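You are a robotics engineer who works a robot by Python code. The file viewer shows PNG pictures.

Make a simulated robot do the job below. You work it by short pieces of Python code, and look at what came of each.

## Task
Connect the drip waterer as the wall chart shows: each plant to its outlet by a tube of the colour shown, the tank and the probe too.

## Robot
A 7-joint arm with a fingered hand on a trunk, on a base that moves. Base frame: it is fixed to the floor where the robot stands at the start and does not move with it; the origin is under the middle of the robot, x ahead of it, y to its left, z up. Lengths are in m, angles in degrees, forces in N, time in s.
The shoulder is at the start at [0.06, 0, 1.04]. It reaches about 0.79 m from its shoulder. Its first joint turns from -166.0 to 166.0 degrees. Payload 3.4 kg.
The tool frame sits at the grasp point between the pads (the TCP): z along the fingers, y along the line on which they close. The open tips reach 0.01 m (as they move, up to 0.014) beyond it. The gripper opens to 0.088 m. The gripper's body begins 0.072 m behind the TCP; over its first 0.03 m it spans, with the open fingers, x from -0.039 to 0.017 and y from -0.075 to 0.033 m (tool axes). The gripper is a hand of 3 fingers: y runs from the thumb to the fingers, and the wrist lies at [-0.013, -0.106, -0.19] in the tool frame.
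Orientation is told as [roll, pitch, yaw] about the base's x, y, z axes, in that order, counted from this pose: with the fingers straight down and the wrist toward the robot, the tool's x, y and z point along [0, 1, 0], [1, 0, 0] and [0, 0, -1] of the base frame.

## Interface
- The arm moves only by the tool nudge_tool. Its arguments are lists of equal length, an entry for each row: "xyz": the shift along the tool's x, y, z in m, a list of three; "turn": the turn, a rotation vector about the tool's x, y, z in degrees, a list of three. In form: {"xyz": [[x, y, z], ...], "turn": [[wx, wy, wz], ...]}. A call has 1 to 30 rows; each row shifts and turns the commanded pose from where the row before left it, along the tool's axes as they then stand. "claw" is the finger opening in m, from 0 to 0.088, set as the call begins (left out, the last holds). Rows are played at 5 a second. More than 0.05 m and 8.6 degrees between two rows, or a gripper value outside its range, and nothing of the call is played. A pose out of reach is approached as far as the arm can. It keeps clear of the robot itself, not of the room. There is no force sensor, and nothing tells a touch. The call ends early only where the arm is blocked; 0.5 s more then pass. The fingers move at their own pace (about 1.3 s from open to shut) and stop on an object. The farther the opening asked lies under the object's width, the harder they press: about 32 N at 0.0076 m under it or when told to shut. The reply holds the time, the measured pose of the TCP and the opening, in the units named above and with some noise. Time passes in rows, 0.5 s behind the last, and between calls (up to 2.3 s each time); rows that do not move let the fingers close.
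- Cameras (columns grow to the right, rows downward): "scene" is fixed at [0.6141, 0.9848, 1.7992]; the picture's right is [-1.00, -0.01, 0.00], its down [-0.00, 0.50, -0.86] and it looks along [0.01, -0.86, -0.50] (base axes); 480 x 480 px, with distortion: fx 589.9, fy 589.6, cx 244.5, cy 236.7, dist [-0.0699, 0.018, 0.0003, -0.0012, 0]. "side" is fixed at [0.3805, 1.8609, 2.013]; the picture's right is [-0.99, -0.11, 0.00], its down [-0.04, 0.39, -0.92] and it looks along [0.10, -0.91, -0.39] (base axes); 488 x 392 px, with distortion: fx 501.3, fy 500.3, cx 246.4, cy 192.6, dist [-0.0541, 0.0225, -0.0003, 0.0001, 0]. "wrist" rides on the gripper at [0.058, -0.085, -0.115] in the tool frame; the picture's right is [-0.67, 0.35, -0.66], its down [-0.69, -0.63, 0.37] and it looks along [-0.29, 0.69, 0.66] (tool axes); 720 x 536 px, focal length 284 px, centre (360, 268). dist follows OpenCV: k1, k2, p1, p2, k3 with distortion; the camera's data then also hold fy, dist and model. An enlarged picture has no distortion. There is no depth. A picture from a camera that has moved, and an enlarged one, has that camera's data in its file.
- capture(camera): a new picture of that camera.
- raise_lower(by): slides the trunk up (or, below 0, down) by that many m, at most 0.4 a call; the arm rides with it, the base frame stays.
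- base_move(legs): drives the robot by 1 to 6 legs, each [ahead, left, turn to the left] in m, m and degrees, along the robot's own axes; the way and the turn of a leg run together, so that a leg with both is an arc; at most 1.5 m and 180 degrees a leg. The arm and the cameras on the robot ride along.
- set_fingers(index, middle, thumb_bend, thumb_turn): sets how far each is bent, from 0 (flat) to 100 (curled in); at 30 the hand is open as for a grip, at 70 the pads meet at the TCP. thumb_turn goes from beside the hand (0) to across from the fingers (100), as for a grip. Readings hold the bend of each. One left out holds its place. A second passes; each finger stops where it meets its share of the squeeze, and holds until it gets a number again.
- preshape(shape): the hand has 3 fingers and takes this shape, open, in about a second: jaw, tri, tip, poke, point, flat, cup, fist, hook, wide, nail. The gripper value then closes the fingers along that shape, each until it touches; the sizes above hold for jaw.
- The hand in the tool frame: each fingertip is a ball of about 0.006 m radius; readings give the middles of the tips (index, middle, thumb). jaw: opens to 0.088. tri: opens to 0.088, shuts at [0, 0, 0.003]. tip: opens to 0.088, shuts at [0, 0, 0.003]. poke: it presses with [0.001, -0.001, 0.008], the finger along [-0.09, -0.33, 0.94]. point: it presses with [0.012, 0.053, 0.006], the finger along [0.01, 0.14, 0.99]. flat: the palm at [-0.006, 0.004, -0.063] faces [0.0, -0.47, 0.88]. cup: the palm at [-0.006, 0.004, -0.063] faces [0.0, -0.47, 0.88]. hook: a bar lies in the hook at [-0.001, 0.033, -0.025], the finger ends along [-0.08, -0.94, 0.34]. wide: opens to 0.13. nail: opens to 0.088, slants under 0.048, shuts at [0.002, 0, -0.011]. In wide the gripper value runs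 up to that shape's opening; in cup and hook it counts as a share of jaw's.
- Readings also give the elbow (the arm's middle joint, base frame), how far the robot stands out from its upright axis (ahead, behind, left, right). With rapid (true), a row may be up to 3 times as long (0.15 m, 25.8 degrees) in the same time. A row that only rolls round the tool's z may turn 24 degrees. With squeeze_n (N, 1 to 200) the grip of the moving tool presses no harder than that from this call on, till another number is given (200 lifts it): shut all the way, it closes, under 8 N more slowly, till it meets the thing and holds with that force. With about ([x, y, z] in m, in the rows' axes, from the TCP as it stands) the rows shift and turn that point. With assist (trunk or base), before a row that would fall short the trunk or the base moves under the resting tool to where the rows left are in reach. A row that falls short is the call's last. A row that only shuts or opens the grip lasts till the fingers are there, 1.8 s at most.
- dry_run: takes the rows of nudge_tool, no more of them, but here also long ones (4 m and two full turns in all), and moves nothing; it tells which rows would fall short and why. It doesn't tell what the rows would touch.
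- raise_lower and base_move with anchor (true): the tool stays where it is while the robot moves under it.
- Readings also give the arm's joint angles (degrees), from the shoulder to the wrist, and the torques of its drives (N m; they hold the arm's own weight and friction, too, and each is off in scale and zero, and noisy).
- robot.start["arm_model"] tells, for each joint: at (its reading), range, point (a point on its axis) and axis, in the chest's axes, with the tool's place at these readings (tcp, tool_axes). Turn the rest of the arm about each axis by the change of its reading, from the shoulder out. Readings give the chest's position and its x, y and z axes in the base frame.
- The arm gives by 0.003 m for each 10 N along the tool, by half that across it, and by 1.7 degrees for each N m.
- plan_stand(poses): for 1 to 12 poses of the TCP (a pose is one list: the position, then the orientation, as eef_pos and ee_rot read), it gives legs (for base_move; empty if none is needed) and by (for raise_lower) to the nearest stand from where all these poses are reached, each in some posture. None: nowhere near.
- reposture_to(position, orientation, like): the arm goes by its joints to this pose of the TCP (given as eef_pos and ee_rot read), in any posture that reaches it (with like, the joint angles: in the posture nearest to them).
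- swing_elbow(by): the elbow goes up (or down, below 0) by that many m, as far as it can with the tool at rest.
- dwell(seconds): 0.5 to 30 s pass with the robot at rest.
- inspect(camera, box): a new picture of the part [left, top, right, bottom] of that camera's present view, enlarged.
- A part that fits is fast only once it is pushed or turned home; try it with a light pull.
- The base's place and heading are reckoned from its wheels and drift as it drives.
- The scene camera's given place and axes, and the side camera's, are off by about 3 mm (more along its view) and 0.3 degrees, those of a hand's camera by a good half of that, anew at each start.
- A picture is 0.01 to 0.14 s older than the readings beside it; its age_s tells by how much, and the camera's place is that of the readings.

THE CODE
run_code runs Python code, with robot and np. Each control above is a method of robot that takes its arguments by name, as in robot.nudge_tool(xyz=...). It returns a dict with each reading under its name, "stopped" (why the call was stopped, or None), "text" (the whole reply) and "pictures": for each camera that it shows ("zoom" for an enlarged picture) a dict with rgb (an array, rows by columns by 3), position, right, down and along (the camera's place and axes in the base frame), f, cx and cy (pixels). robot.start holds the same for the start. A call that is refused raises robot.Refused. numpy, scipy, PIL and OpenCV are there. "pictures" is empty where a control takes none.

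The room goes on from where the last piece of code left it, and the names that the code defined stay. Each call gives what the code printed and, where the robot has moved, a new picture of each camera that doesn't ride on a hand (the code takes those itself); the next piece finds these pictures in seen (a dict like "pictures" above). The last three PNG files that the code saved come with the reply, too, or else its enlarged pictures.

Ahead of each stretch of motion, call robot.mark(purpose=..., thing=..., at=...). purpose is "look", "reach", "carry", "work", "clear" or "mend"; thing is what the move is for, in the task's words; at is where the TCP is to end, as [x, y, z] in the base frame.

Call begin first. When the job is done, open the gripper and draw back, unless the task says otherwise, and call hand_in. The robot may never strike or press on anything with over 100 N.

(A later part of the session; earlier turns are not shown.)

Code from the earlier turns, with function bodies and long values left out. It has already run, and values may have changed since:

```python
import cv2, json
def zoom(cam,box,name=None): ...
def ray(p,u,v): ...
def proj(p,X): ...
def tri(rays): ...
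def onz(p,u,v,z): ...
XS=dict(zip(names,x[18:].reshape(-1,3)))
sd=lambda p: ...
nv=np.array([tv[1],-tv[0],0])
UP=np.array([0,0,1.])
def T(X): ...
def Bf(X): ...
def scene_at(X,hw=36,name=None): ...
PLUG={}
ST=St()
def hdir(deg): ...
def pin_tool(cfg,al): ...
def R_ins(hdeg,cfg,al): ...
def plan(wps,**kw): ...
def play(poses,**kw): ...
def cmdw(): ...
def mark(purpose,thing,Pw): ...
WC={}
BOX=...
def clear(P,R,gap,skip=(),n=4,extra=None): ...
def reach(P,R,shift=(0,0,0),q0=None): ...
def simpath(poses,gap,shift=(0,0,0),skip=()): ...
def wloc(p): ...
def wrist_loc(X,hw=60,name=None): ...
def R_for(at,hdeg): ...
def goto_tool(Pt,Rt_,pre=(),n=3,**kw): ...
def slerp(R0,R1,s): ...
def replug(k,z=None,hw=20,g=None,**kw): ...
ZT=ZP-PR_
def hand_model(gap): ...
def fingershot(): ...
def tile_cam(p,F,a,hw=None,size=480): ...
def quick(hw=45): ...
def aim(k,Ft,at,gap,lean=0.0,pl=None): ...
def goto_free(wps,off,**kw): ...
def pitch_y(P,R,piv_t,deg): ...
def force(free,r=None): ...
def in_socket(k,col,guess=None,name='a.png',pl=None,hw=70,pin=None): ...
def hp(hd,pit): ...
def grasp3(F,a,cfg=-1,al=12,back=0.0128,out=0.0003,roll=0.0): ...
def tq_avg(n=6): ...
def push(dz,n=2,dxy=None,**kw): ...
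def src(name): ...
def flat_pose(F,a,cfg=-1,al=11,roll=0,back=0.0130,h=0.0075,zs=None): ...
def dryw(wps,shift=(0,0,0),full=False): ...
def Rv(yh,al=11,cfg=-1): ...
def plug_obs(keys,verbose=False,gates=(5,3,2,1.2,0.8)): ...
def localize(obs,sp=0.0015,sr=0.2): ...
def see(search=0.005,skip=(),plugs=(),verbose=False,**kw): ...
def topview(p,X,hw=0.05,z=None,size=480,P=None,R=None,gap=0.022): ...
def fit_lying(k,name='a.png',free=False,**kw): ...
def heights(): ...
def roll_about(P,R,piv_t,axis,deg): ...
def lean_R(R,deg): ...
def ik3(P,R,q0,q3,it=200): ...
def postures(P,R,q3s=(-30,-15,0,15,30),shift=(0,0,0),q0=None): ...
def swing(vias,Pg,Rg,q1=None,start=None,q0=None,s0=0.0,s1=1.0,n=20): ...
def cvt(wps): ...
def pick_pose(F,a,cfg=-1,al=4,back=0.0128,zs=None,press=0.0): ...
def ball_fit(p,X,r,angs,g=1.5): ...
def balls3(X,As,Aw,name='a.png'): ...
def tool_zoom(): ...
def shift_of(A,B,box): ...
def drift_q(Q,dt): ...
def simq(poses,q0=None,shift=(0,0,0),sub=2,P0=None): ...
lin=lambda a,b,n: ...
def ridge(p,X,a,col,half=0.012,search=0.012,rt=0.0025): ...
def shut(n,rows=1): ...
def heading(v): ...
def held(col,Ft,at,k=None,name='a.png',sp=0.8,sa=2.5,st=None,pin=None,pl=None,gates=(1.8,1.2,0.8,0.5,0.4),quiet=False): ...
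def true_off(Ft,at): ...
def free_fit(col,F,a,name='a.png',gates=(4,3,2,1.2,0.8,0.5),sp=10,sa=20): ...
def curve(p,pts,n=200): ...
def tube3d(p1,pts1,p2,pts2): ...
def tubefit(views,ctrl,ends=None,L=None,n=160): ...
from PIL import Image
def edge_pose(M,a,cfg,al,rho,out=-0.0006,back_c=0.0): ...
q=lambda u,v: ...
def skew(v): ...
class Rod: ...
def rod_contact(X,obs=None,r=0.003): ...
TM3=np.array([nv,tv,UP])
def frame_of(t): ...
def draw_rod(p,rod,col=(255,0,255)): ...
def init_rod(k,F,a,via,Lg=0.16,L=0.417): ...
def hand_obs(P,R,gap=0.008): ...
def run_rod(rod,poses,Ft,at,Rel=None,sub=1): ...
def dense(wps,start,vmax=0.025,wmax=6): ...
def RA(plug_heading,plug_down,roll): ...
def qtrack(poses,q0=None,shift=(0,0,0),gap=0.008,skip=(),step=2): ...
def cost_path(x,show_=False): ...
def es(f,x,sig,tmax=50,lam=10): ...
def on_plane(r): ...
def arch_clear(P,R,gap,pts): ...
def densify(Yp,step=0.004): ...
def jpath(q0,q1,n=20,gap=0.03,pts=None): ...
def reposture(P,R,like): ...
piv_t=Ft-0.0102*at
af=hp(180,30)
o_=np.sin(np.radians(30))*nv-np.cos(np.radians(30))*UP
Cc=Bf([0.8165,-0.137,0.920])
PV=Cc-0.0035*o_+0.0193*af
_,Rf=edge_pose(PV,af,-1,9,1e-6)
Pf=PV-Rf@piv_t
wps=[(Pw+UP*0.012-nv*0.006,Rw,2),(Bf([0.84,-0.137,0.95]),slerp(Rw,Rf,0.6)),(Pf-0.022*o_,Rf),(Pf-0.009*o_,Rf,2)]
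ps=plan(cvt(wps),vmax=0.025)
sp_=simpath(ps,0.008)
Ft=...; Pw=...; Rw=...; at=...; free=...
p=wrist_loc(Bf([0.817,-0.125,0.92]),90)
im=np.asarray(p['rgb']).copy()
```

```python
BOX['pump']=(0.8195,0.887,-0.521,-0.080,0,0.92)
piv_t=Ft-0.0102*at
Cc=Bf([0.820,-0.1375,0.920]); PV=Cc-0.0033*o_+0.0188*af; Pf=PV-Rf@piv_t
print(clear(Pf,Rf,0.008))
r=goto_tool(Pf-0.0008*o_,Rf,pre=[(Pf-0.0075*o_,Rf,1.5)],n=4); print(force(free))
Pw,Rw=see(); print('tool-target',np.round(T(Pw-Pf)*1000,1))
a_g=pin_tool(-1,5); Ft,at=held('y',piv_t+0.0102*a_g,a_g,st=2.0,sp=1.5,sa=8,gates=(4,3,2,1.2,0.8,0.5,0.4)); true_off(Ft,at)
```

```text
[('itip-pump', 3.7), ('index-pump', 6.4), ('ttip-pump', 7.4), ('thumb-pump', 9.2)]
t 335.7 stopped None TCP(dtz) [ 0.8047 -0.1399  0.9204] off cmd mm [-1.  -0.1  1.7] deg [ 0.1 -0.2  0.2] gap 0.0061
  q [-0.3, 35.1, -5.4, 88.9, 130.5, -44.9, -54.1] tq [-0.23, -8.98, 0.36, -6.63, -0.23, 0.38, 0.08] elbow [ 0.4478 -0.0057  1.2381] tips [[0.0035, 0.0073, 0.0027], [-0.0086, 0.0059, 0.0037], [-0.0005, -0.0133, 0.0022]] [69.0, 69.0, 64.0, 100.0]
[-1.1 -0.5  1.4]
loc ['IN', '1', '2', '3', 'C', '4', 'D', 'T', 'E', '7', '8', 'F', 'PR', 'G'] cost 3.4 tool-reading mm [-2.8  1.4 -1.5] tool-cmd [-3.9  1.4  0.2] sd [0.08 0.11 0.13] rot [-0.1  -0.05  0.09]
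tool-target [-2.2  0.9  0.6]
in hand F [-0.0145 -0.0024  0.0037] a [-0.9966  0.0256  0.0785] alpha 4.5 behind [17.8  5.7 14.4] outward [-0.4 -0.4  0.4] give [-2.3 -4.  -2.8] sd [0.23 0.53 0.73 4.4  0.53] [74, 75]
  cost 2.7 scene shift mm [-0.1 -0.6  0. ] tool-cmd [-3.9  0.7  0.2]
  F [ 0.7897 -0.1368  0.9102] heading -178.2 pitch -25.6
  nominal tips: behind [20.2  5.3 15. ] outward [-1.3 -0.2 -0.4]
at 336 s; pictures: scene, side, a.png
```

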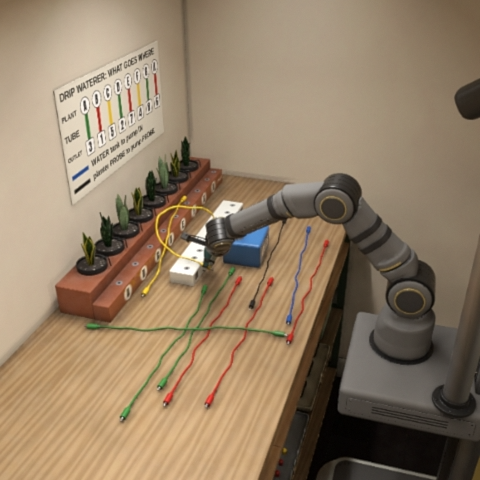

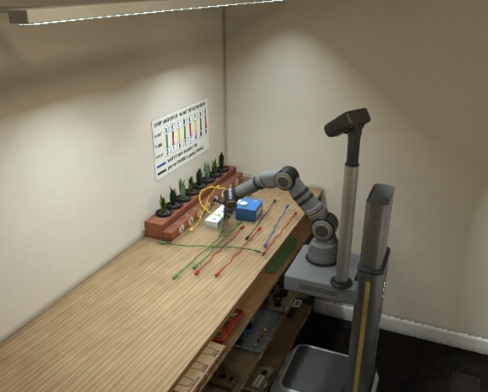

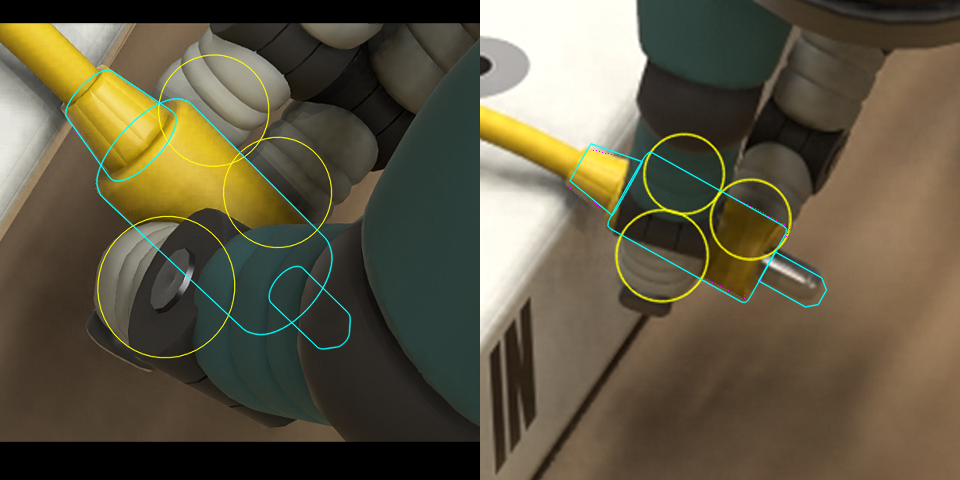

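```python
Pc,Rc=cmdw()
r=play(plan([(Pc+0.0011*o_+0.0006*nv,Rc,2)]))
Pw,Rw=see(); print('tool-target',np.round(T(Pw-Pf)*1000,1))
a_g=pin_tool(-1,8); Ft,at=held('y',Ft+np.array([0,0,0.0007]),a_g,st=2.0,sp=1.5,sa=5,gates=(3,2,1.2,0.8,0.5,0.4)); true_off(Ft,at)
```

```text
t 336.9 stopped None TCP(dtz) [ 0.8046 -0.1386  0.919 ] off cmd mm [-2.4  1.3  1.2] deg [ 0.1 -0.1  0.1] gap 0.0066
  q [-0.2, 35.5, -5.3, 88.4, 130.6, -45.1, -54.2] tq [-0.38, -9.53, 0.62, -7.73, -0.34, 1.1, 0.15] elbow [ 0.4505 -0.0052  1.2362] tips [[0.0035, 0.0073, 0.0027], [-0.0086, 0.0059, 0.0037], [-0.0005, -0.0133, 0.0022]] [70.0, 69.0, 64.0, 100.0]
loc ['IN', '1', '2', '3', 'C', '4', 'D', 'T', 'E', '7', '8', 'F', 'PR', 'G'] cost 3.2 tool-reading mm [-1.8 -0.1 -0.8] tool-cmd [-4.1  1.1  0.4] sd [0.08 0.11 0.12] rot [-0.06 -0.14 -0.02]
tool-target [-1.3  0.6 -0.2]
in hand F [-0.0148 -0.0026  0.0035] a [-0.9941  0.0267  0.1052] alpha 6.0 behind [18.   5.9 14.6] outward [-1.1 -0.8 -0.2] give [-2.  -3.8 -3. ] sd [0.21 0.51 0.7  3.45 0.43] [75, 78]
  cost 1.5 scene shift mm [ 0.6 -0.6  0.1] tool-cmd [-3.6  0.6  0.5]
  F [ 0.7908 -0.1367  0.9097] heading -178.1 pitch -27.1
  nominal tips: behind [20.4  5.5 15.2] outward [-2.1 -0.6 -1.1]
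at 337 s; pictures: scene, side, a.png
```

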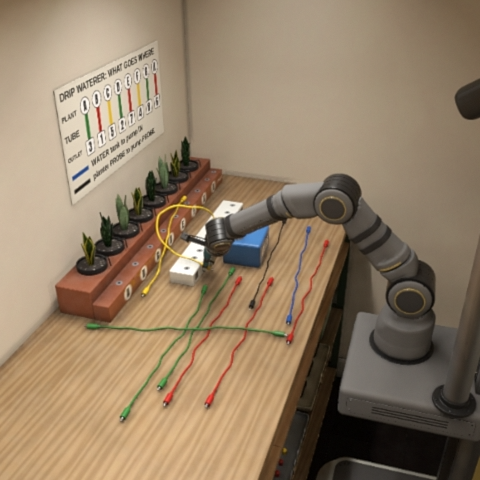

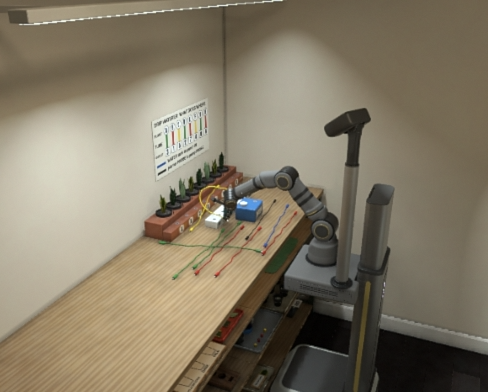

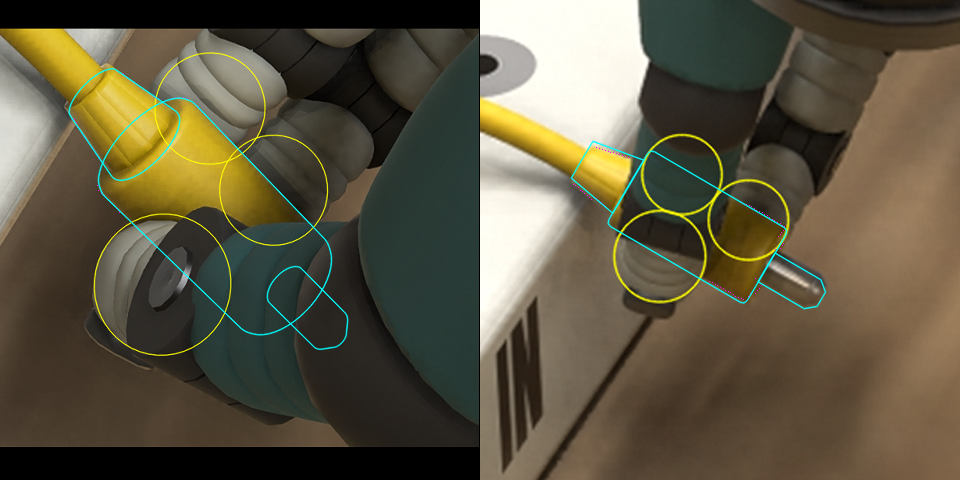

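```python
Pc,Rc=cmdw()
r=play(plan([(Pc-0.0019*UP-0.0009*nv,Rc,2)])); print(force(free))
Pw,Rw=see(); print('tool-target',np.round(T(Pw-Pf)*1000,1))
a_g=pin_tool(-1,9); Ft,at=held('y',Ft+np.array([0,0,0.0007]),a_g,st=2.0,sp=1.5,sa=5,gates=(3,2,1.2,0.8,0.5,0.4)); true_off(Ft,at)
```

```text
t 338.0 stopped None TCP(dtz) [ 0.8065 -0.1391  0.9171] off cmd mm [0.4 0.8 1.2] deg [ 0.2 -0.2  0.3] gap 0.0071
  q [-0.3, 35.6, -5.4, 88.6, 130.4, -44.8, -53.8] tq [-0.31, -9.86, 0.16, -6.0, -0.28, 0.61, 0.08] elbow [ 0.4501 -0.0033  1.2357] tips [[0.0035, 0.0073, 0.0027], [-0.008, 0.0051, 0.0032], [-0.0001, -0.0141, 0.0026]] [70.0, 70.0, 64.0, 100.0]
[ 1.7 -1.3 -0.5]
loc ['IN', '1', '2', '3', 'C', '4', 'D', 'T', 'E', '7', '8', 'F', 'PR', 'G'] cost 3.1 tool-reading mm [-3.5  0.7 -1. ] tool-cmd [-3.1  1.5  0.3] sd [0.08 0.11 0.12] rot [-0.11 -0.08  0.  ]
tool-target [-1.1  1.  -2.2]
in hand F [-0.0136 -0.0035  0.0037] a [-0.9842 -0.0041  0.177 ] alpha 10.2 behind [17.1  5.6 13.4] outward [-2.  -0.5 -1.3] give [-1.6 -3.9 -2.5] sd [0.22 0.5  0.66 3.44 0.44] [76, 64]
  cost 2.6 scene shift mm [ 0.3 -0.4 -0.1] tool-cmd [-2.8  1.   0.2]
  F [ 0.7919 -0.1354  0.9076] heading 180.0 pitch -31.4
  nominal tips: behind [19.   4.4 14. ] outward [-3.2 -0.5 -1.8]
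at 338 s; pictures: scene, side, a.png
```

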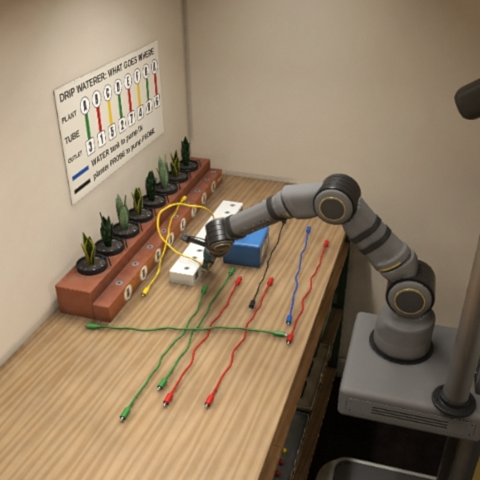

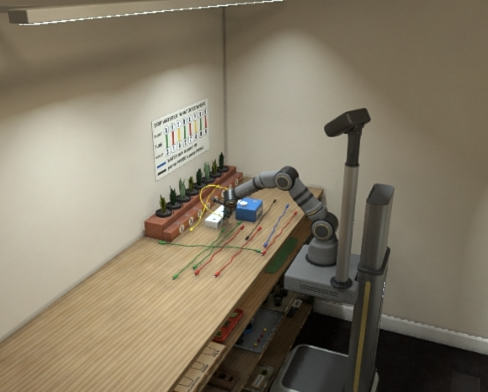

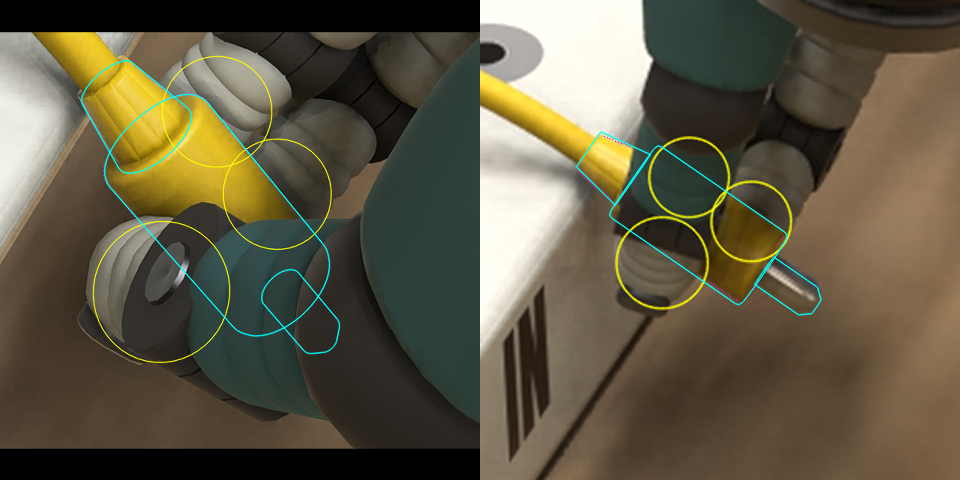

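```python
Pw,Rw=WC['tool']; F,a=Pw+Rw@Ft,Rw@at
rods=[]
for gj,Lg in ((0.9,0.11),(2.5,0.11)):
    rd=init_rod('5',F,a,np.array([0.95,-0.2,1.0]),Lg); rd.gj=gj; rods.append((rd,(TM3@Rw).T@rd.R[-1]))
for h in (-10,0,10):
    Rg=R_for(at,h); Pg=XS['C']+UP*0.024-Rg@Ft
    for via,s_ in (([0.83,-0.13,0.965],0.6),([0.86,-0.13,0.965],0.8),([0.84,-0.09,0.965],0.7)):
        wps=[(Pw-o_*0.010,Rw,2),(Bf([0.805,-0.137,0.945]),slerp(Rw,Rg,0.15)),(Bf(via),slerp(Rw,Rg,s_)),(Pg-nv*0.02+UP*0.005,Rg),(Pg,Rg,1)]
        ds=dense(wps,(Pw,Rw)); sp_=simpath(plan(cvt(wps),vmax=0.025,wmax=5),0.008)
        oo=[run_rod(rd,ds,Ft,at,Rel)[1] for rd,Rel in rods]
        print(h,via,sp_[0],sp_[1][:2],sp_[2:],[np.round([o[:,0].max(),o[:,0].min(),np.abs(o[:,1]).max(),np.abs(o[:,2]).max(),o[:,5].min(),o[-1,0]]).tolist() for o in oo])
```

```text
-10 [0.83, -0.13, 0.965] 17 [('itip-pump', 3.0), ('index-pump', 5.5)] ([-7, 71, -22, 49, 92, -38, 26], 0.0001) [[0.0, -11.0, 2.0, 2.0, 64.0, 0.0], [0.0, -12.0, 2.0, 4.0, 65.0, 0.0]]
-10 [0.86, -0.13, 0.965] 18 [('itip-pump', 3.0), ('index-pump', 5.6)] ([-7, 71, -23, 49, 92, -38, 26], 0.0001) [[0.0, -11.0, 2.0, 2.0, 64.0, 0.0], [0.0, -12.0, 2.0, 4.0, 65.0, 0.0]]
-10 [0.84, -0.09, 0.965] 19 [('itip-pump', 2.9), ('index-pump', 5.4)] ([-7, 71, -22, 49, 92, -38, 26], 0.0001) [[0.0, -11.0, 2.0, 2.0, 64.0, 0.0], [0.0, -12.0, 3.0, 4.0, 65.0, 0.0]]
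0 [0.83, -0.13, 0.965] 17 [('itip-pump', 3.0), ('index-pump', 5.5)] ([-5, 66, -23, 59, 68, -29, 46], 0.0001) [[0.0, -11.0, 2.0, 2.0, 64.0, 0.0], [0.0, -12.0, 2.0, 5.0, 65.0, 0.0]]
0 [0.86, -0.13, 0.965] 18 [('itip-pump', 3.0), ('index-pump', 5.6)] ([-6, 66, -24, 59, 69, -29, 47], 0.0001) [[0.0, -11.0, 2.0, 2.0, 64.0, 0.0], [0.0, -12.0, 2.0, 5.0, 65.0, 0.0]]
0 [0.84, -0.09, 0.965] 19 [('itip-pump', 2.9), ('index-pump', 5.4)] ([-6, 66, -24, 59, 69, -29, 47], 0.0001) [[0.0, -11.0, 3.0, 2.0, 64.0, 0.0], [0.0, -12.0, 4.0, 5.0, 65.0, 0.0]]
10 [0.83, -0.13, 0.965] 17 [('itip-pump', 3.0), ('index-pump', 5.5)] ([4, 62, -13, 64, 36, -28, 65], 0.0001) [[0.0, -11.0, 2.0, 2.0, 64.0, 0.0], [-0.0, -11.0, 2.0, 6.0, 65.0, -0.0]]
10 [0.86, -0.13, 0.965] 18 [('itip-pump', 3.0), ('index-pump', 5.6)] ([2, 62, -14, 64, 36, -27, 66], 0.0001) [[0.0, -11.0, 2.0, 2.0, 64.0, 0.0], [-0.0, -11.0, 2.0, 6.0, 65.0, -0.0]]
10 [0.84, -0.09, 0.965] 19 [('itip-pump', 2.9), ('index-pump', 5.4)] ([1, 62, -16, 64, 36, -27, 68], 0.0001) [[0.0, -11.0, 4.0, 2.0, 64.0, 0.0], [-0.0, -11.0, 4.0, 6.0, 65.0, -0.0]]
at 338 s; pictures: none, as the robot has not moved
```

```python
Rg=R_for(at,0); Pg=XS['C']+UP*0.024-Rg@Ft
mark('carry','yellow tube to plant C',Pg)
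wps=[(Pw-o_*0.003-nv*0.001,Rw,2),(Pw-o_*0.012,Rw,1),(Bf([0.805,-0.137,0.945]),slerp(Rw,Rg,0.15)),(Bf([0.83,-0.135,0.965]),slerp(Rw,Rg,0.55))]
r=play(plan(cvt(wps),vmax=0.025,wmax=5),claw=0.0,squeeze_n=28)
Pw,Rw=see()
Ft,at=held('y',Ft,at,st=2.0,sp=1.5,sa=5,gates=(3,2,1.2,0.8,0.5,0.4)); true_off(Ft,at)
```

```text
t 341.6 stopped None TCP(dtz) [ 0.8321 -0.136   0.965 ] off cmd mm [-0.7 -0.   0.2] deg [0.2 0.2 0.2] gap 0.0
  q [-17.8, 30.6, -25.8, 105.0, 84.8, -25.2, 13.4] tq [0.45, -8.47, -1.06, -6.3, -0.23, -0.35, 0.02] elbow [0.4291 0.029  1.2518] tips [[0.005, -0.0008, 0.0028], [-0.0087, -0.001, 0.0029], [-0.0002, 0.0026, 0.0012]] [72.0, 72.0, 70.0, 100.0]
loc ['IN', 'B', 'C', '4', 'T', 'D', '6'] cost 2.8 tool-reading mm [-1.8  0.5 -0.9] tool-cmd [-2.5  0.5 -0.7] sd [0.15 0.11 0.17] rot [-0.07 -0.08 -0.04]
in hand F [-0.0136 -0.0035  0.0037] a [-0.9842 -0.0041  0.177 ] alpha 10.2 behind [18.5  5.  13.7] outward [-2.4 -0.   0.1] give [ -9.  -10.1  -7.3] sd [1.5 1.5 1.5 5.  5. ] [0, 0]
  cost 0.0 scene shift mm [0. 0. 0.] tool-cmd [-2.5  0.5 -0.7]
  F [ 0.8251 -0.1321  0.951 ] heading 179.8 pitch -63.1
  nominal tips: behind [19.   4.4 14. ] outward [-3.2 -0.5 -1.8]
at 345 s; pictures: scene, side, a.png
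```

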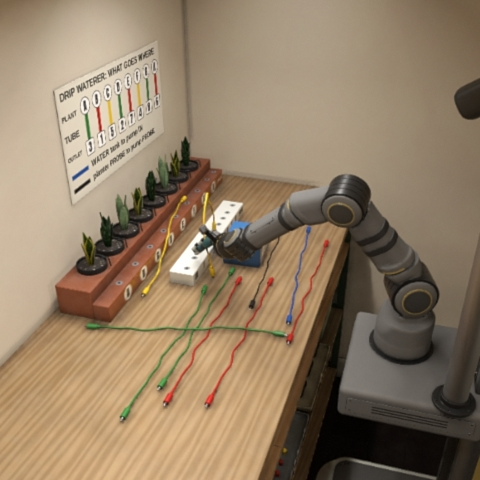

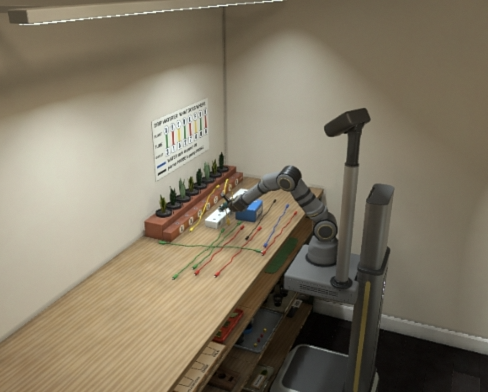

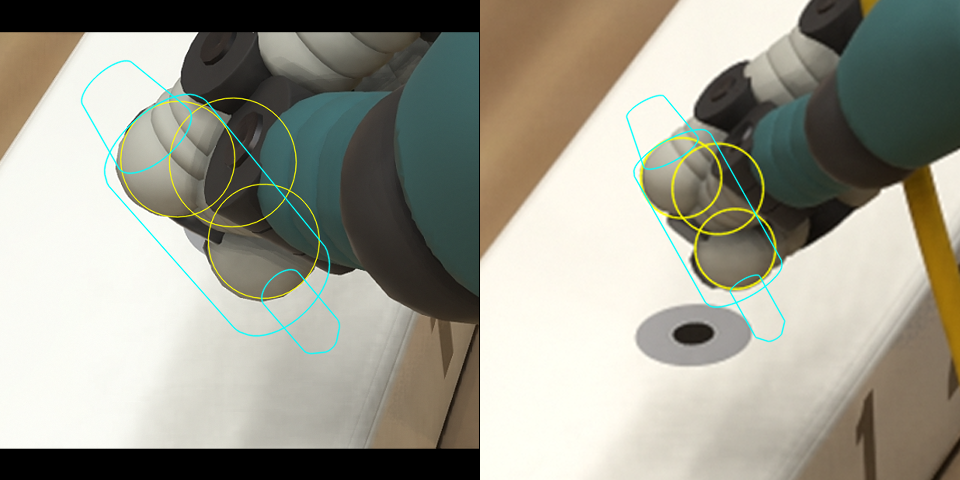

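```python
Pw,Rw=WC['tool']; X=Pw
def views(X,hw=45,name='b.png'):
    a_=np.asarray(robot.capture(camera='wrist')['pictures']['wrist']['rgb']); ps_=scene_at(X,hw)
    sd0=sd(robot.capture(camera='side')['pictures']['side']); u=[int(round(v)) for v in proj(sd0,X)]; h2=int(hw*0.65)
    pd_=sd(zoom('side',[u[0]-h2,u[1]-int(h2*0.8),u[0]+h2,u[1]+int(h2*0.8)]))
    Image.fromarray(np.hstack([np.asarray(Image.fromarray(np.asarray(x)).resize((int(x.shape[1]*536/x.shape[0]),536))) for x in (a_,ps_['rgb'],pd_['rgb'])])).save(name); return ps_,pd_
ps_,pd_=views(Bf([0.82,-0.17,0.98]),50)
```

```text
at 347 s; pictures: b.png
```

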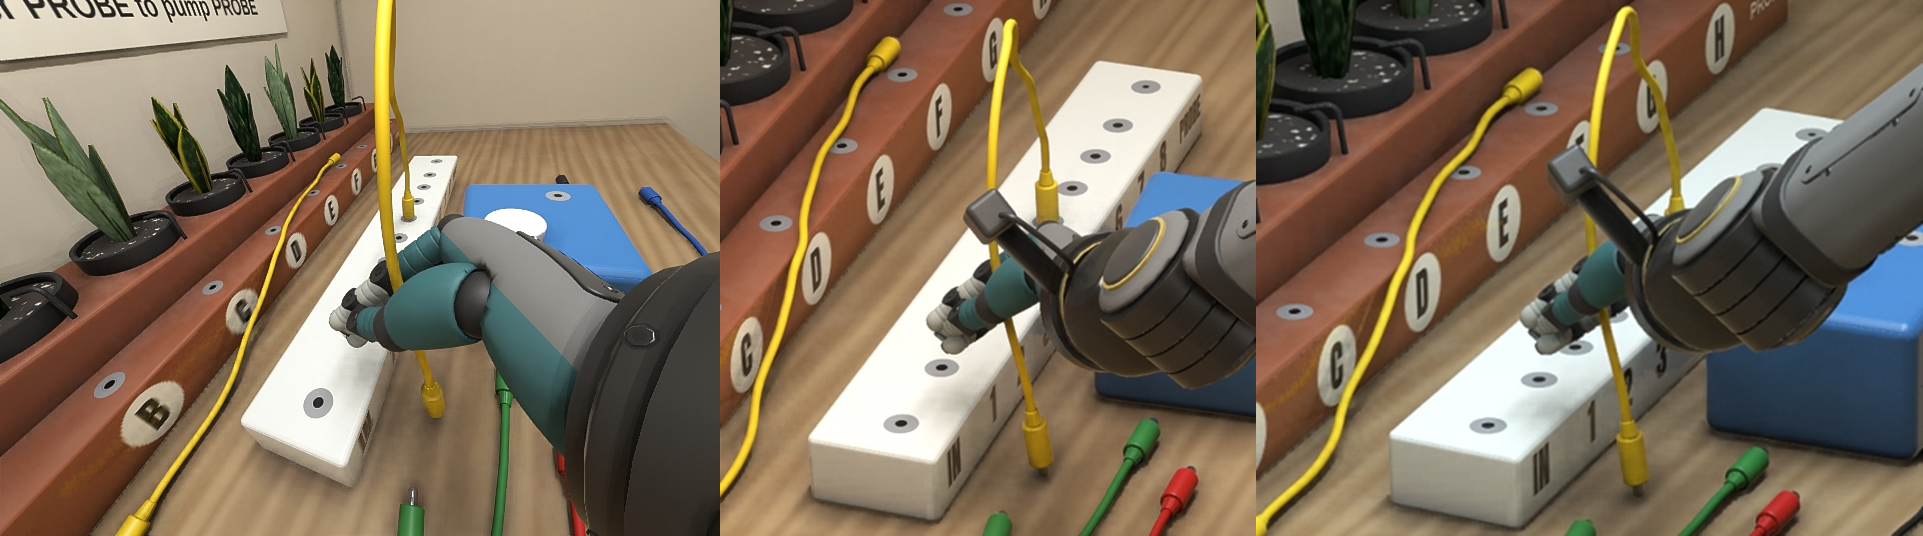

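```python
Pw,Rw=see(); w0_=wloc(WC['w']); k_=480/536
Xpin,res_=tri([ray(ps_,(1044-720)*k_,474*k_),ray(w0_,436,418)]); print('pin',T(Xpin),res_,T(onz(ps_,(1044-720)*k_,474*k_,ZT+0.002)))
Xc,res_=tri([ray(ps_,(1032-720)*k_,415*k_),ray(w0_,430,383)]); print('cone',T(Xc),res_)
a0=Xpin-Xc; a0/=np.linalg.norm(a0)
Fp,ap=free_fit('y',Xpin-0.008*a0,a0)
Y=tube3d(ps_,[((x-720)*k_,y*k_) for x,y in ((1028,400),(1018,360),(1008,325),(996,262),(994,200),(996,130),(1000,70))],w0_,[(430,383),(422,355),(408,320),(394,280),(388,230),(384,160),(383,90),(386,0)])
print(np.round((Y-Pw)@Rw*1000,1)); print(arch_clear(Pw,Rw,-0.012,densify(np.array(Y))))
```

```text
loc ['IN', 'B', 'C', '4', 'T', 'D', '6'] cost 2.6 tool-reading mm [-1.8  0.5 -0.9] tool-cmd [-2.5  0.5 -0.7] sd [0.15 0.11 0.17] rot [-0.07 -0.09 -0.03]
pin [ 0.7826 -0.1355  0.883 ] [0.0006623592356204122, 0.0006623592356204632] [ 0.7832 -0.1388  0.8809]
cone [ 0.7888 -0.1404  0.9151] [0.00028601432500095477, 0.0002860143250009686]
F [ 0.7846 -0.1389  0.8886] heading -153.8 pitch -82.7 [128, 142] 22.0 [0.02 0.1  0.14 0.3  0.21]
(275.82089552238807, 358.2089552238806) [ 0.8183 -0.2123  0.874 ] 0.0
(266.86567164179104, 322.3880597014925) [ 0.8088 -0.1749  0.9236] 0.0
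(257.91044776119406, 291.04477611940297) [ 0.8547 -0.2809  0.8745] 0.0
(247.16417910447763, 234.6268656716418) [ 0.8193 -0.1768  0.9797] 0.0
(245.37313432835822, 179.1044776119403) [ 0.8179 -0.1744  1.0174] 0.1
(247.16417910447763, 116.4179104477612) [ 0.8216 -0.1907  1.0485] 0.0
(250.74626865671644, 62.68656716417911) [ 0.8166 -0.187   1.0848] 0.1
[[-79.3  76.7  44.5]
 [-45.4  39.3   7.2]
 [-57.3 145.4  73. ]
 [  5.7  41.2 -18.3]
 [ 34.9  38.9 -42.1]
 [ 61.9  55.2 -57.9]
 [ 87.8  51.5 -83.8]]
('index', np.float64(4.4))
at 352 s; pictures: a.png
```

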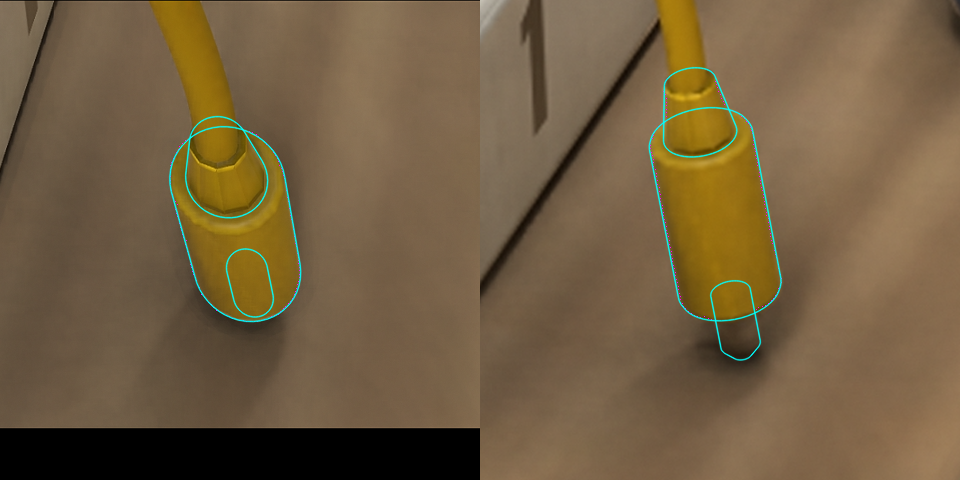

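```python
for k in ('r1b','g2b','g1b','r2b','ka'):
    try: replug(k)
    except Exception as e: print(k,e)
def plug_clear(P,R,gap,skip=(),n=2):
    C,Rr,N=hand_model(gap); X=P+C@R.T; out=[]
    for k,(F_,a_) in PLUG.items():
        if k in skip: continue
        pts=F_-np.linspace(0.003,0.021,4)[:,None]*a_; d=np.linalg.norm(X[:,None]-pts[None],axis=2).min(1)-Rr-0.007
        out.append((N[d.argmin()]+'-'+k,round(float(d.min())*1000,1)))
    return sorted(out,key=lambda x:x[1])[:n]
def side_pose(F,a,h,cfg=-1,al=10,back=0.0127,out=0.0008):
    """jaw pose on a steep plug, fingers heading about h"""
    at_=pin_tool(cfg,al); ot=np.array([0,0,1.])-at_*at_[2]; ot/=np.linalg.norm(ot); o=hdir(h)-(hdir(h)@a)*a; o/=np.linalg.norm(o)
    R=np.c_[a,o,np.cross(a,o)]@np.c_[at_,ot,np.cross(at_,ot)].T
    return F-a*back-R@(np.array([-0.002,-0.001,0.003])+ot*out),R
print({k:np.round(T(v[0]),3).tolist() for k,v in PLUG.items()})
for h in (-20,-10,0,10,20):
    for al in (9,12):
        P_,R_=side_pose(Fp,ap,h,al=al); print(h,al,clear(P_,R_,0.02,n=3),plug_clear(P_,R_,0.02,skip=('y1a','y1b')),reach(P_,R_))
```

```text
r1b [ 0.7101 -0.1499  0.8853] yaw -90.5 pitch -0.3 [121] 7.8
g2b [ 0.7422 -0.1873  0.8853] yaw -90.0 pitch -0.2 [118] 10.2
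g1b [ 0.7877 -0.0852  0.8853] yaw -80.8 pitch -0.6 [116] 9.9
r2b [ 0.627  -0.1703  0.8853] yaw -90.6 pitch -0.3 [96] 5.3
ka [ 0.6452 -0.034   0.8854] yaw 92.9 pitch 0.1 [76] 5.2
{'g1a': [0.789, 0.396, 0.885], 'g2a': [0.753, 0.294, 0.885], 'r1a': [0.722, 0.331, 0.885], 'r2a': [0.639, 0.311, 0.885], 'y1a': [0.664, 0.048, 0.885], 'r3a': [0.523, 0.071, 0.885], 'ba': [0.54, 0.0, 0.885], 'ka': [0.645, -0.034, 0.885], 'y2a': [0.931, -0.004, 0.885], 'g1b': [0.788, -0.085, 0.885], 'g2b': [0.742, -0.187, 0.885], 'r1b': [0.71, -0.15, 0.885], 'r2b': [0.627, -0.17, 0.885], 'y1b': [0.787, -0.319, 0.962], 'r3b': [0.518, -0.411, 0.885], 'bb': [0.586, -0.479, 0.885], 'kb': [0.669, -0.514, 0.885], 'y2b': [0.999, -0.472, 0.936], 'g3a': [0.539, 0.049, 0.885], 'g3b': [1.004, 0.155, 0.885]}
-20 9 [('flange-table', 1.4), ('wrist-table', 2.7), ('palm-table', 10.8)] [('palm-r1b', 1.5), ('mid-g2b', 2.4)] (np.float64(0.392), [-25, 50, -22, 108, 79, -59, 58], 0.0)
-20 12 [('flange-table', 7.9), ('mtip-table', 11.2), ('mid-table', 12.5)] [('mid-g2b', 4.0), ('palm-r1b', 5.5)] (np.float64(0.391), [-25, 48, -23, 108, 81, -57, 54], 0.0)
-10 9 [('flange-table', 4.2), ('wrist-table', 7.3), ('mtip-table', 10.8)] [('flange-ka', -4.0), ('palm-r1b', 1.9)] (np.float64(0.364), [-22, 46, -22, 116, 61, -57, 68], 0.0)
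-10 12 [('flange-table', 10.7), ('mtip-table', 10.9), ('mid-table', 12.2)] [('flange-ka', 3.5), ('mid-g2b', 4.8)] (np.float64(0.364), [-22, 44, -23, 116, 62, -54, 64], 0.0001)
0 9 [('flange-table', 6.7), ('mtip-table', 10.5), ('mid-table', 11.4)] [('flange-ka', -0.6), ('palm-r1b', 2.7)] (np.float64(0.344), [-15, 43, -20, 121, 41, -57, 77], 0.0)
0 12 [('mtip-table', 10.6), ('mid-table', 11.8), ('flange-table', 13.2)] [('mid-g2b', 5.7), ('flange-ka', 6.1)] (np.float64(0.343), [-15, 41, -21, 121, 42, -54, 73], 0.0)
10 9 [('flange-table', 8.9), ('mtip-table', 10.2), ('mid-table', 10.9)] [('mid-g2b', 4.4), ('palm-r1b', 5.0)] (np.float64(0.333), [-5, 40, -16, 124, 21, -59, 82], 0.0)
10 12 [('mtip-table', 10.2), ('mid-table', 11.3), ('flange-table', 15.4)] [('mid-g2b', 6.9), ('palm-r1b', 8.9)] (np.float64(0.332), [-5, 38, -17, 124, 21, -55, 80], 0.0)
20 9 [('mtip-table', 9.8), ('mid-table', 10.4), ('flange-table', 10.7)] [('mid-g2b', 5.7), ('flange-r2b', 6.8)] (np.float64(0.333), [7, 39, -12, 124, 1, -59, 87], 0.0)
20 12 [('mtip-table', 9.9), ('mid-table', 10.8), ('flange-table', 17.2)] [('mid-g2b', 8.1), ('flange-r2b', 13.0)] (np.float64(0.332), [7, 37, -12, 124, 1, -55, 84], 0.0)
at 357 s; pictures: 1927_zoom.png, 1928_zoom.png, 1929_zoom.png
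```

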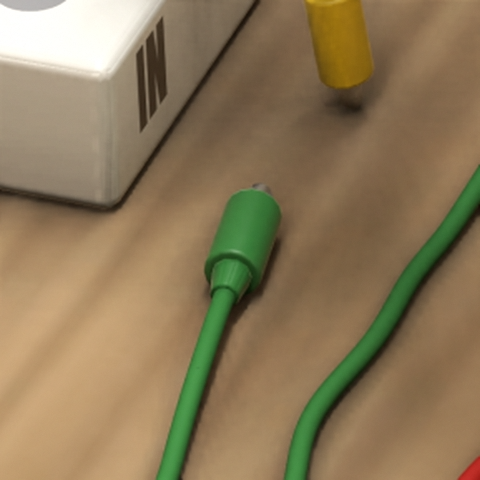

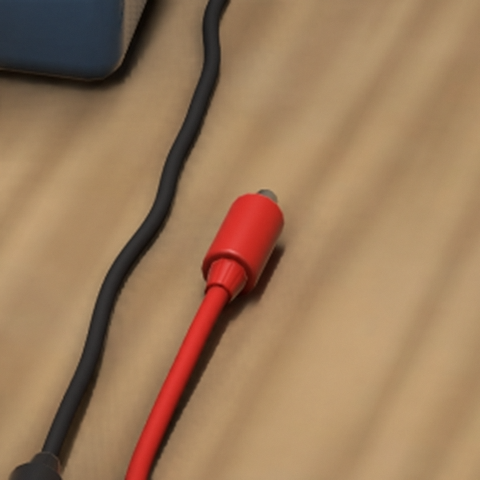

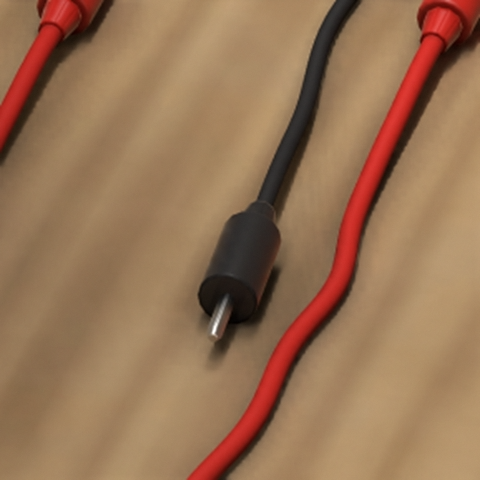

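```python
Pw,Rw=see(); Fp,ap=free_fit('y',Fp,ap)
Pq,Rq=side_pose(Fp,ap,10,al=9.5)
wps=[(Bf([0.80,-0.137,0.958]),slerp(Rw,Rq,0.45)),(Pq-0.020*ap-Rq[:,2]*0.002,Rq,2)]
ps=plan(cvt(wps),vmax=0.02,wmax=5); sp_=simpath(ps,0.034); print(sp_)
if sp_[3]<0.002 and sp_[1][0][1]>5:
    mark('mend','yellow tube plug (grip it where it stands)',Pq)
    r=play([(ST.P,ST.R)]*2+ps,claw=0.032,squeeze_n=20)
    Pw,Rw=see(); print('tool-target',np.round(T(Pw-wps[-1][0])*1000,1))
    Fp,ap=free_fit('y',Fp,ap)
```

```text
loc ['IN', 'B', 'C', '4', 'T', 'D', '6'] cost 2.5 tool-reading mm [-1.8  0.5 -0.9] tool-cmd [-2.5  0.5 -0.7] sd [0.15 0.11 0.17] rot [-0.08 -0.1  -0.03]
F [ 0.7846 -0.1388  0.8886] heading -153.4 pitch -82.7 [127, 142] 21.2 [0.02 0.1  0.14 0.3  0.21]
(6, [('mid-tank', 18.9), ('mtip-pump', 20.1), ('itip-pump', 21.1), ('mid-pump', 25.1), ('ttip-pump', 31.4)], [-7, 36, -19, 124, 21, -55, 81], 0.0001)
t 364.7 stopped None TCP(dtz) [ 0.7854 -0.1397  0.9244] off cmd mm [-0.7 -0.5 -0.9] deg [ 0.1  0.1 -0.2] gap 0.0317
  q [-6.2, 35.9, -17.9, 124.3, 21.5, -54.9, 80.2] tq [0.42, -8.18, -0.5, -4.31, -0.05, -0.96, 0.08] elbow [0.4475 0.0051 1.2348] tips [[0.0048, 0.0222, 0.0035], [-0.0088, 0.0212, 0.0026], [0.0002, -0.0229, 0.0025]] [55.0, 56.0, 56.0, 100.0]
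loc ['IN', '1', '2', 'T', '3', 'B', 'C', '6', 'D', 'E', 'F'] cost 3.0 tool-reading mm [-1.2  1.  -0.4] tool-cmd [-1.9  0.5 -1.3] sd [0.13 0.11 0.11] rot [ 0.03 -0.08 -0.02]
tool-target [ 0.6 -0.1 -0.6]
F [ 0.7831 -0.1386  0.8822] heading -100.3 pitch -50.5 [0, 33] 6.6 [ 1.64  8.2   5.61 14.65  3.23]
at 365 s; pictures: scene, side, a.png
```

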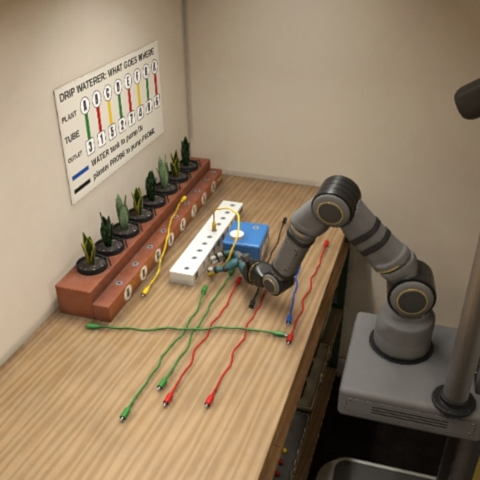

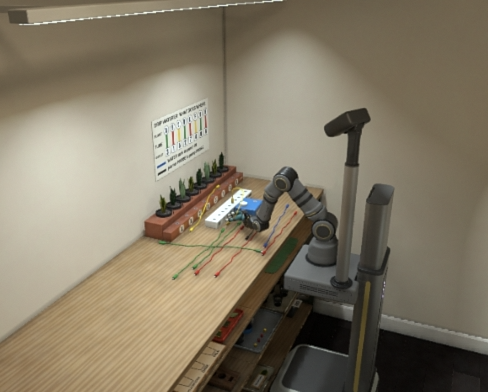

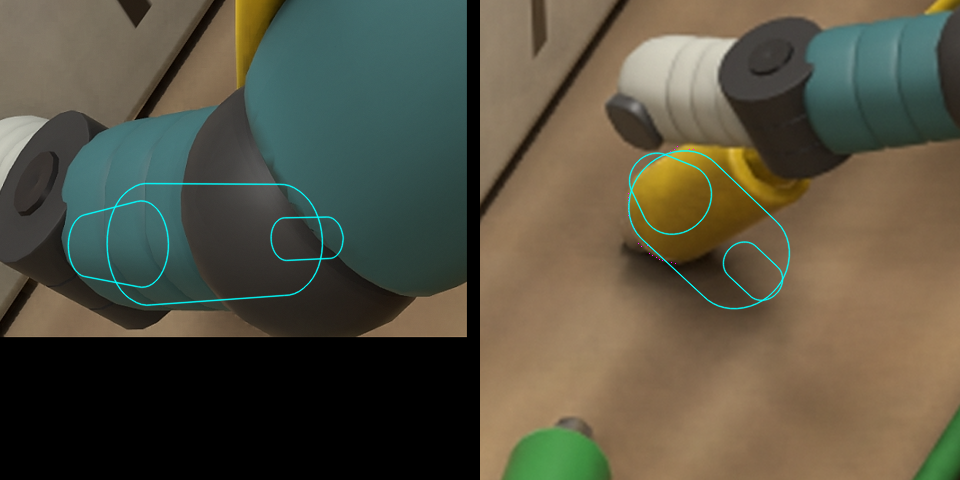

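```python
ps_,pd_=views(Bf([0.78,-0.18,0.95]),45)
```

```text
at 365 s; pictures: b.png
```

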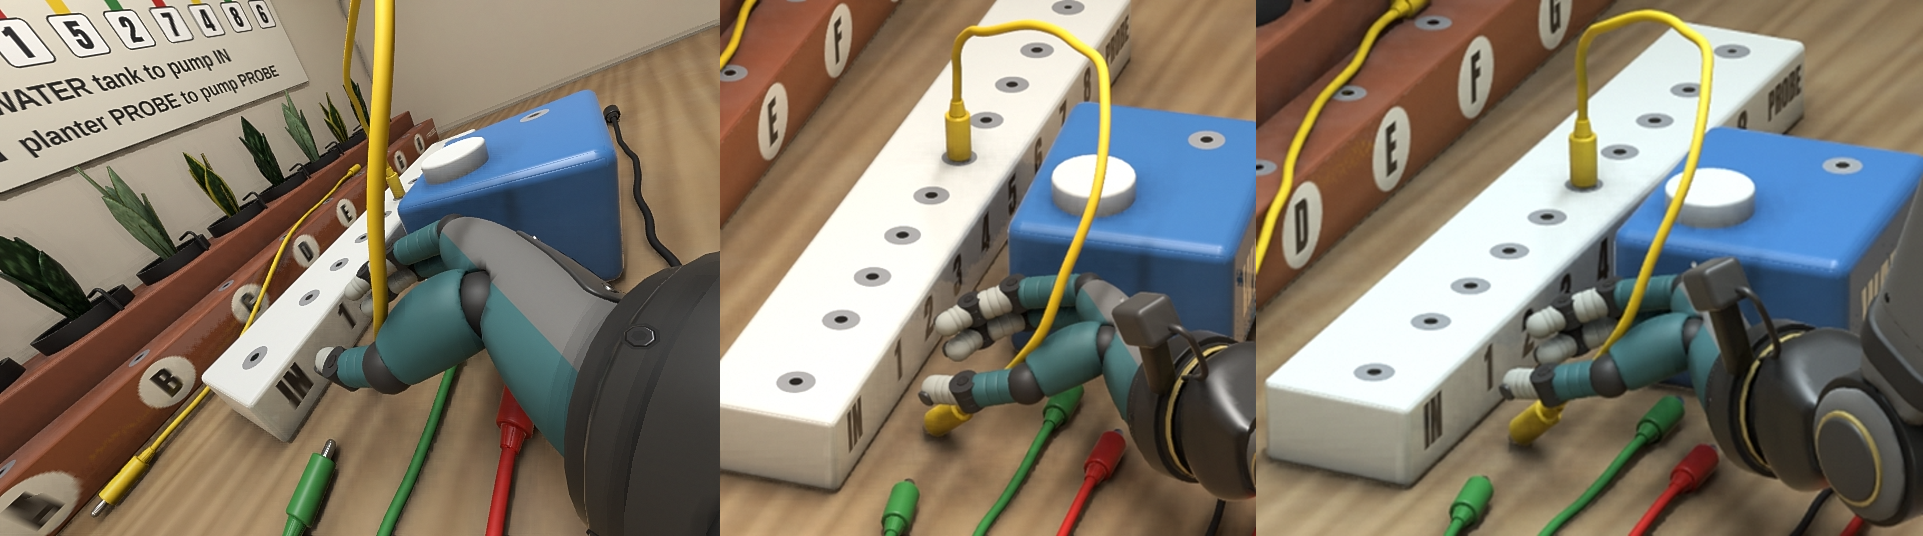

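```python
Pw,Rw=WC['tool']
Rn=R_ins(0,-1,35)
wps=[(Bf([0.80,-0.138,0.955]),slerp(Rw,Rn,0.6)),(Bf([0.835,-0.138,0.975]),Rn),(Bf([0.885,-0.14,0.985]),Rn,3)]
ps=plan(cvt(wps),vmax=0.022,wmax=5); sp_=simpath(ps,0.034); print(sp_)
if sp_[3]<0.002 and sp_[1][0][1]>5:
    mark('mend','yellow tube (lean its loop toward the wall)',wps[-1][0])
    r=play(ps); Pw,Rw=see()
    ps_,pd_=views(Bf([0.85,-0.18,0.96]),50)
```

```text
(9, [('mid-tank', 19.4), ('mtip-pump', 19.8), ('itip-pump', 21.3), ('mid-pump', 24.9), ('ttip-pump', 29.8)], [-15, 38, -25, 89, 100, -24, -1], 0.0001)
t 367.0 stopped None TCP(dtz) [ 0.8866 -0.1401  0.9868] off cmd mm [-0.3  0.3  0.5] deg [-0.1 -0.1 -0.1] gap 0.0317
  q [-15.1, 38.3, -25.2, 89.5, 100.0, -24.0, -0.7] tq [0.57, -9.71, -1.34, -6.95, -0.28, -0.21, 0.09] elbow [0.4547 0.0315 1.2286] tips [[0.0048, 0.0222, 0.0035], [-0.0088, 0.0212, 0.0026], [0.0002, -0.0229, 0.0025]] [55.0, 56.0, 56.0, 100.0]
loc ['IN', 'B', 'C', 'D', 'T', 'E', '7', '8', 'PR'] cost 3.4 tool-reading mm [-2.5  1.1 -2. ] tool-cmd [-2.8  1.5 -1.4] sd [0.14 0.1  0.15] rot [-0.05 -0.07 -0.01]
at 367 s; pictures: scene, side, b.png
```

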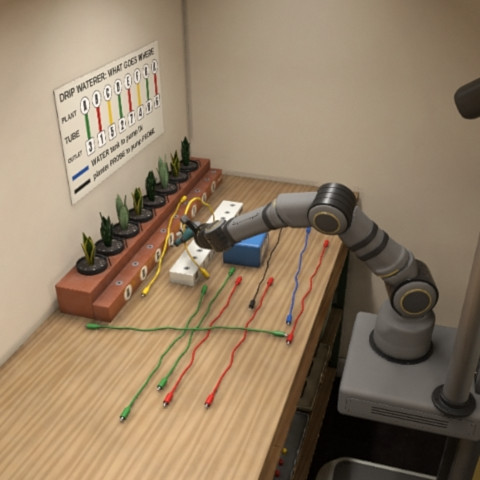

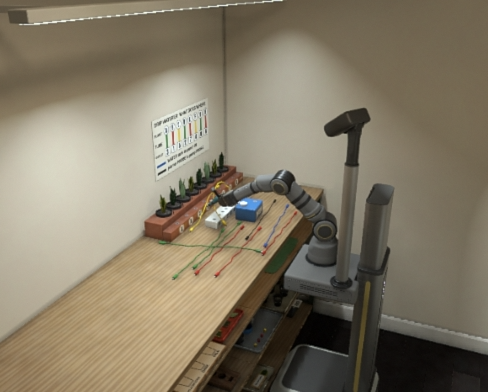

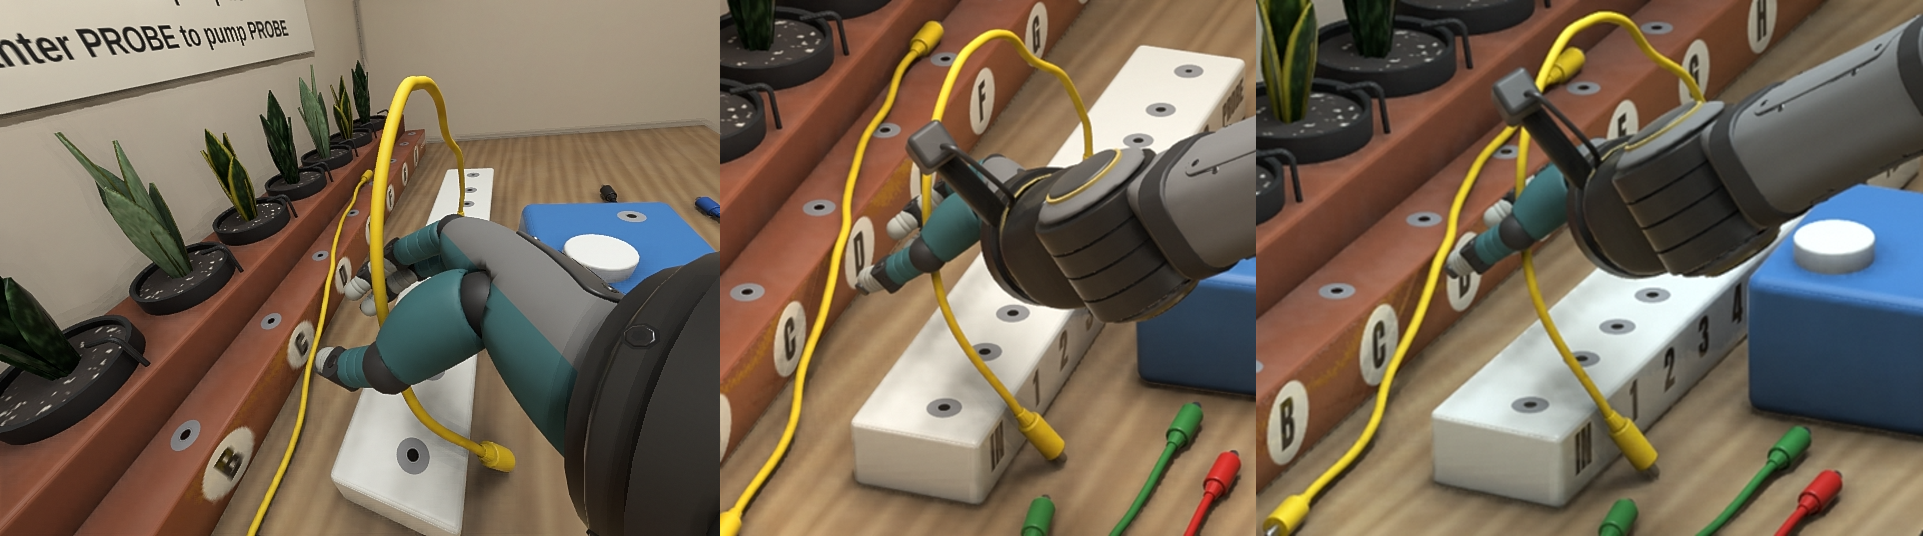

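```python
w0_=wloc(WC['w'])
Xc,res_=tri([ray(ps_,(1018-720)*k_,409*k_),ray(w0_,479,449)]); print('cone',T(Xc),res_)
Xpin=onz(ps_,(1064-720)*k_,459*k_,ZT+0.002); a0=Xpin-Xc; a0/=np.linalg.norm(a0); print(T(Xpin),T(a0))
Fp,ap=free_fit('y',Xc+0.032*a0,a0)
for h in (-10,0,10):
    P_,R_=side_pose(Fp,ap,h,al=9.5); print(h,clear(P_,R_,0.02,n=3),plug_clear(P_,R_,0.02,skip=('y1a','y1b')),reach(P_,R_))
```

```text
cone [ 0.8139 -0.1232  0.915 ] [0.00036428435082632766, 0.00036428435082644866]
[ 0.7942 -0.1346  0.8809] [-0.4817 -0.2787 -0.8309]
F [ 0.7982 -0.132   0.8876] heading -146.5 pitch -56.8 [133, 142] 16.4 [0.05 0.05 0.12 0.2  0.16]
-10 [('ttip-pump', 5.7), ('itip-pump', 8.5), ('thumb-pump', 10.7)] [('thumb-g1b', 6.6), ('flange-ka', 28.5)] (np.float64(0.404), [-34, 53, -32, 105, 85, -51, 28], 0.0)
0 [('itip-pump', 5.8), ('ttip-pump', 8.1), ('index-pump', 11.5)] [('thumb-g1b', 11.2), ('flange-ka', 28.7)] (np.float64(0.379), [-32, 47, -34, 112, 69, -42, 37], 0.0)
10 [('itip-pump', 2.8), ('index-pump', 7.6), ('ttip-pump', 10.7)] [('thumb-g1b', 15.2), ('mid-g2b', 33.4)] (np.float64(0.362), [-25, 40, -31, 116, 48, -37, 46], 0.0001)
at 367 s; pictures: a.png
```

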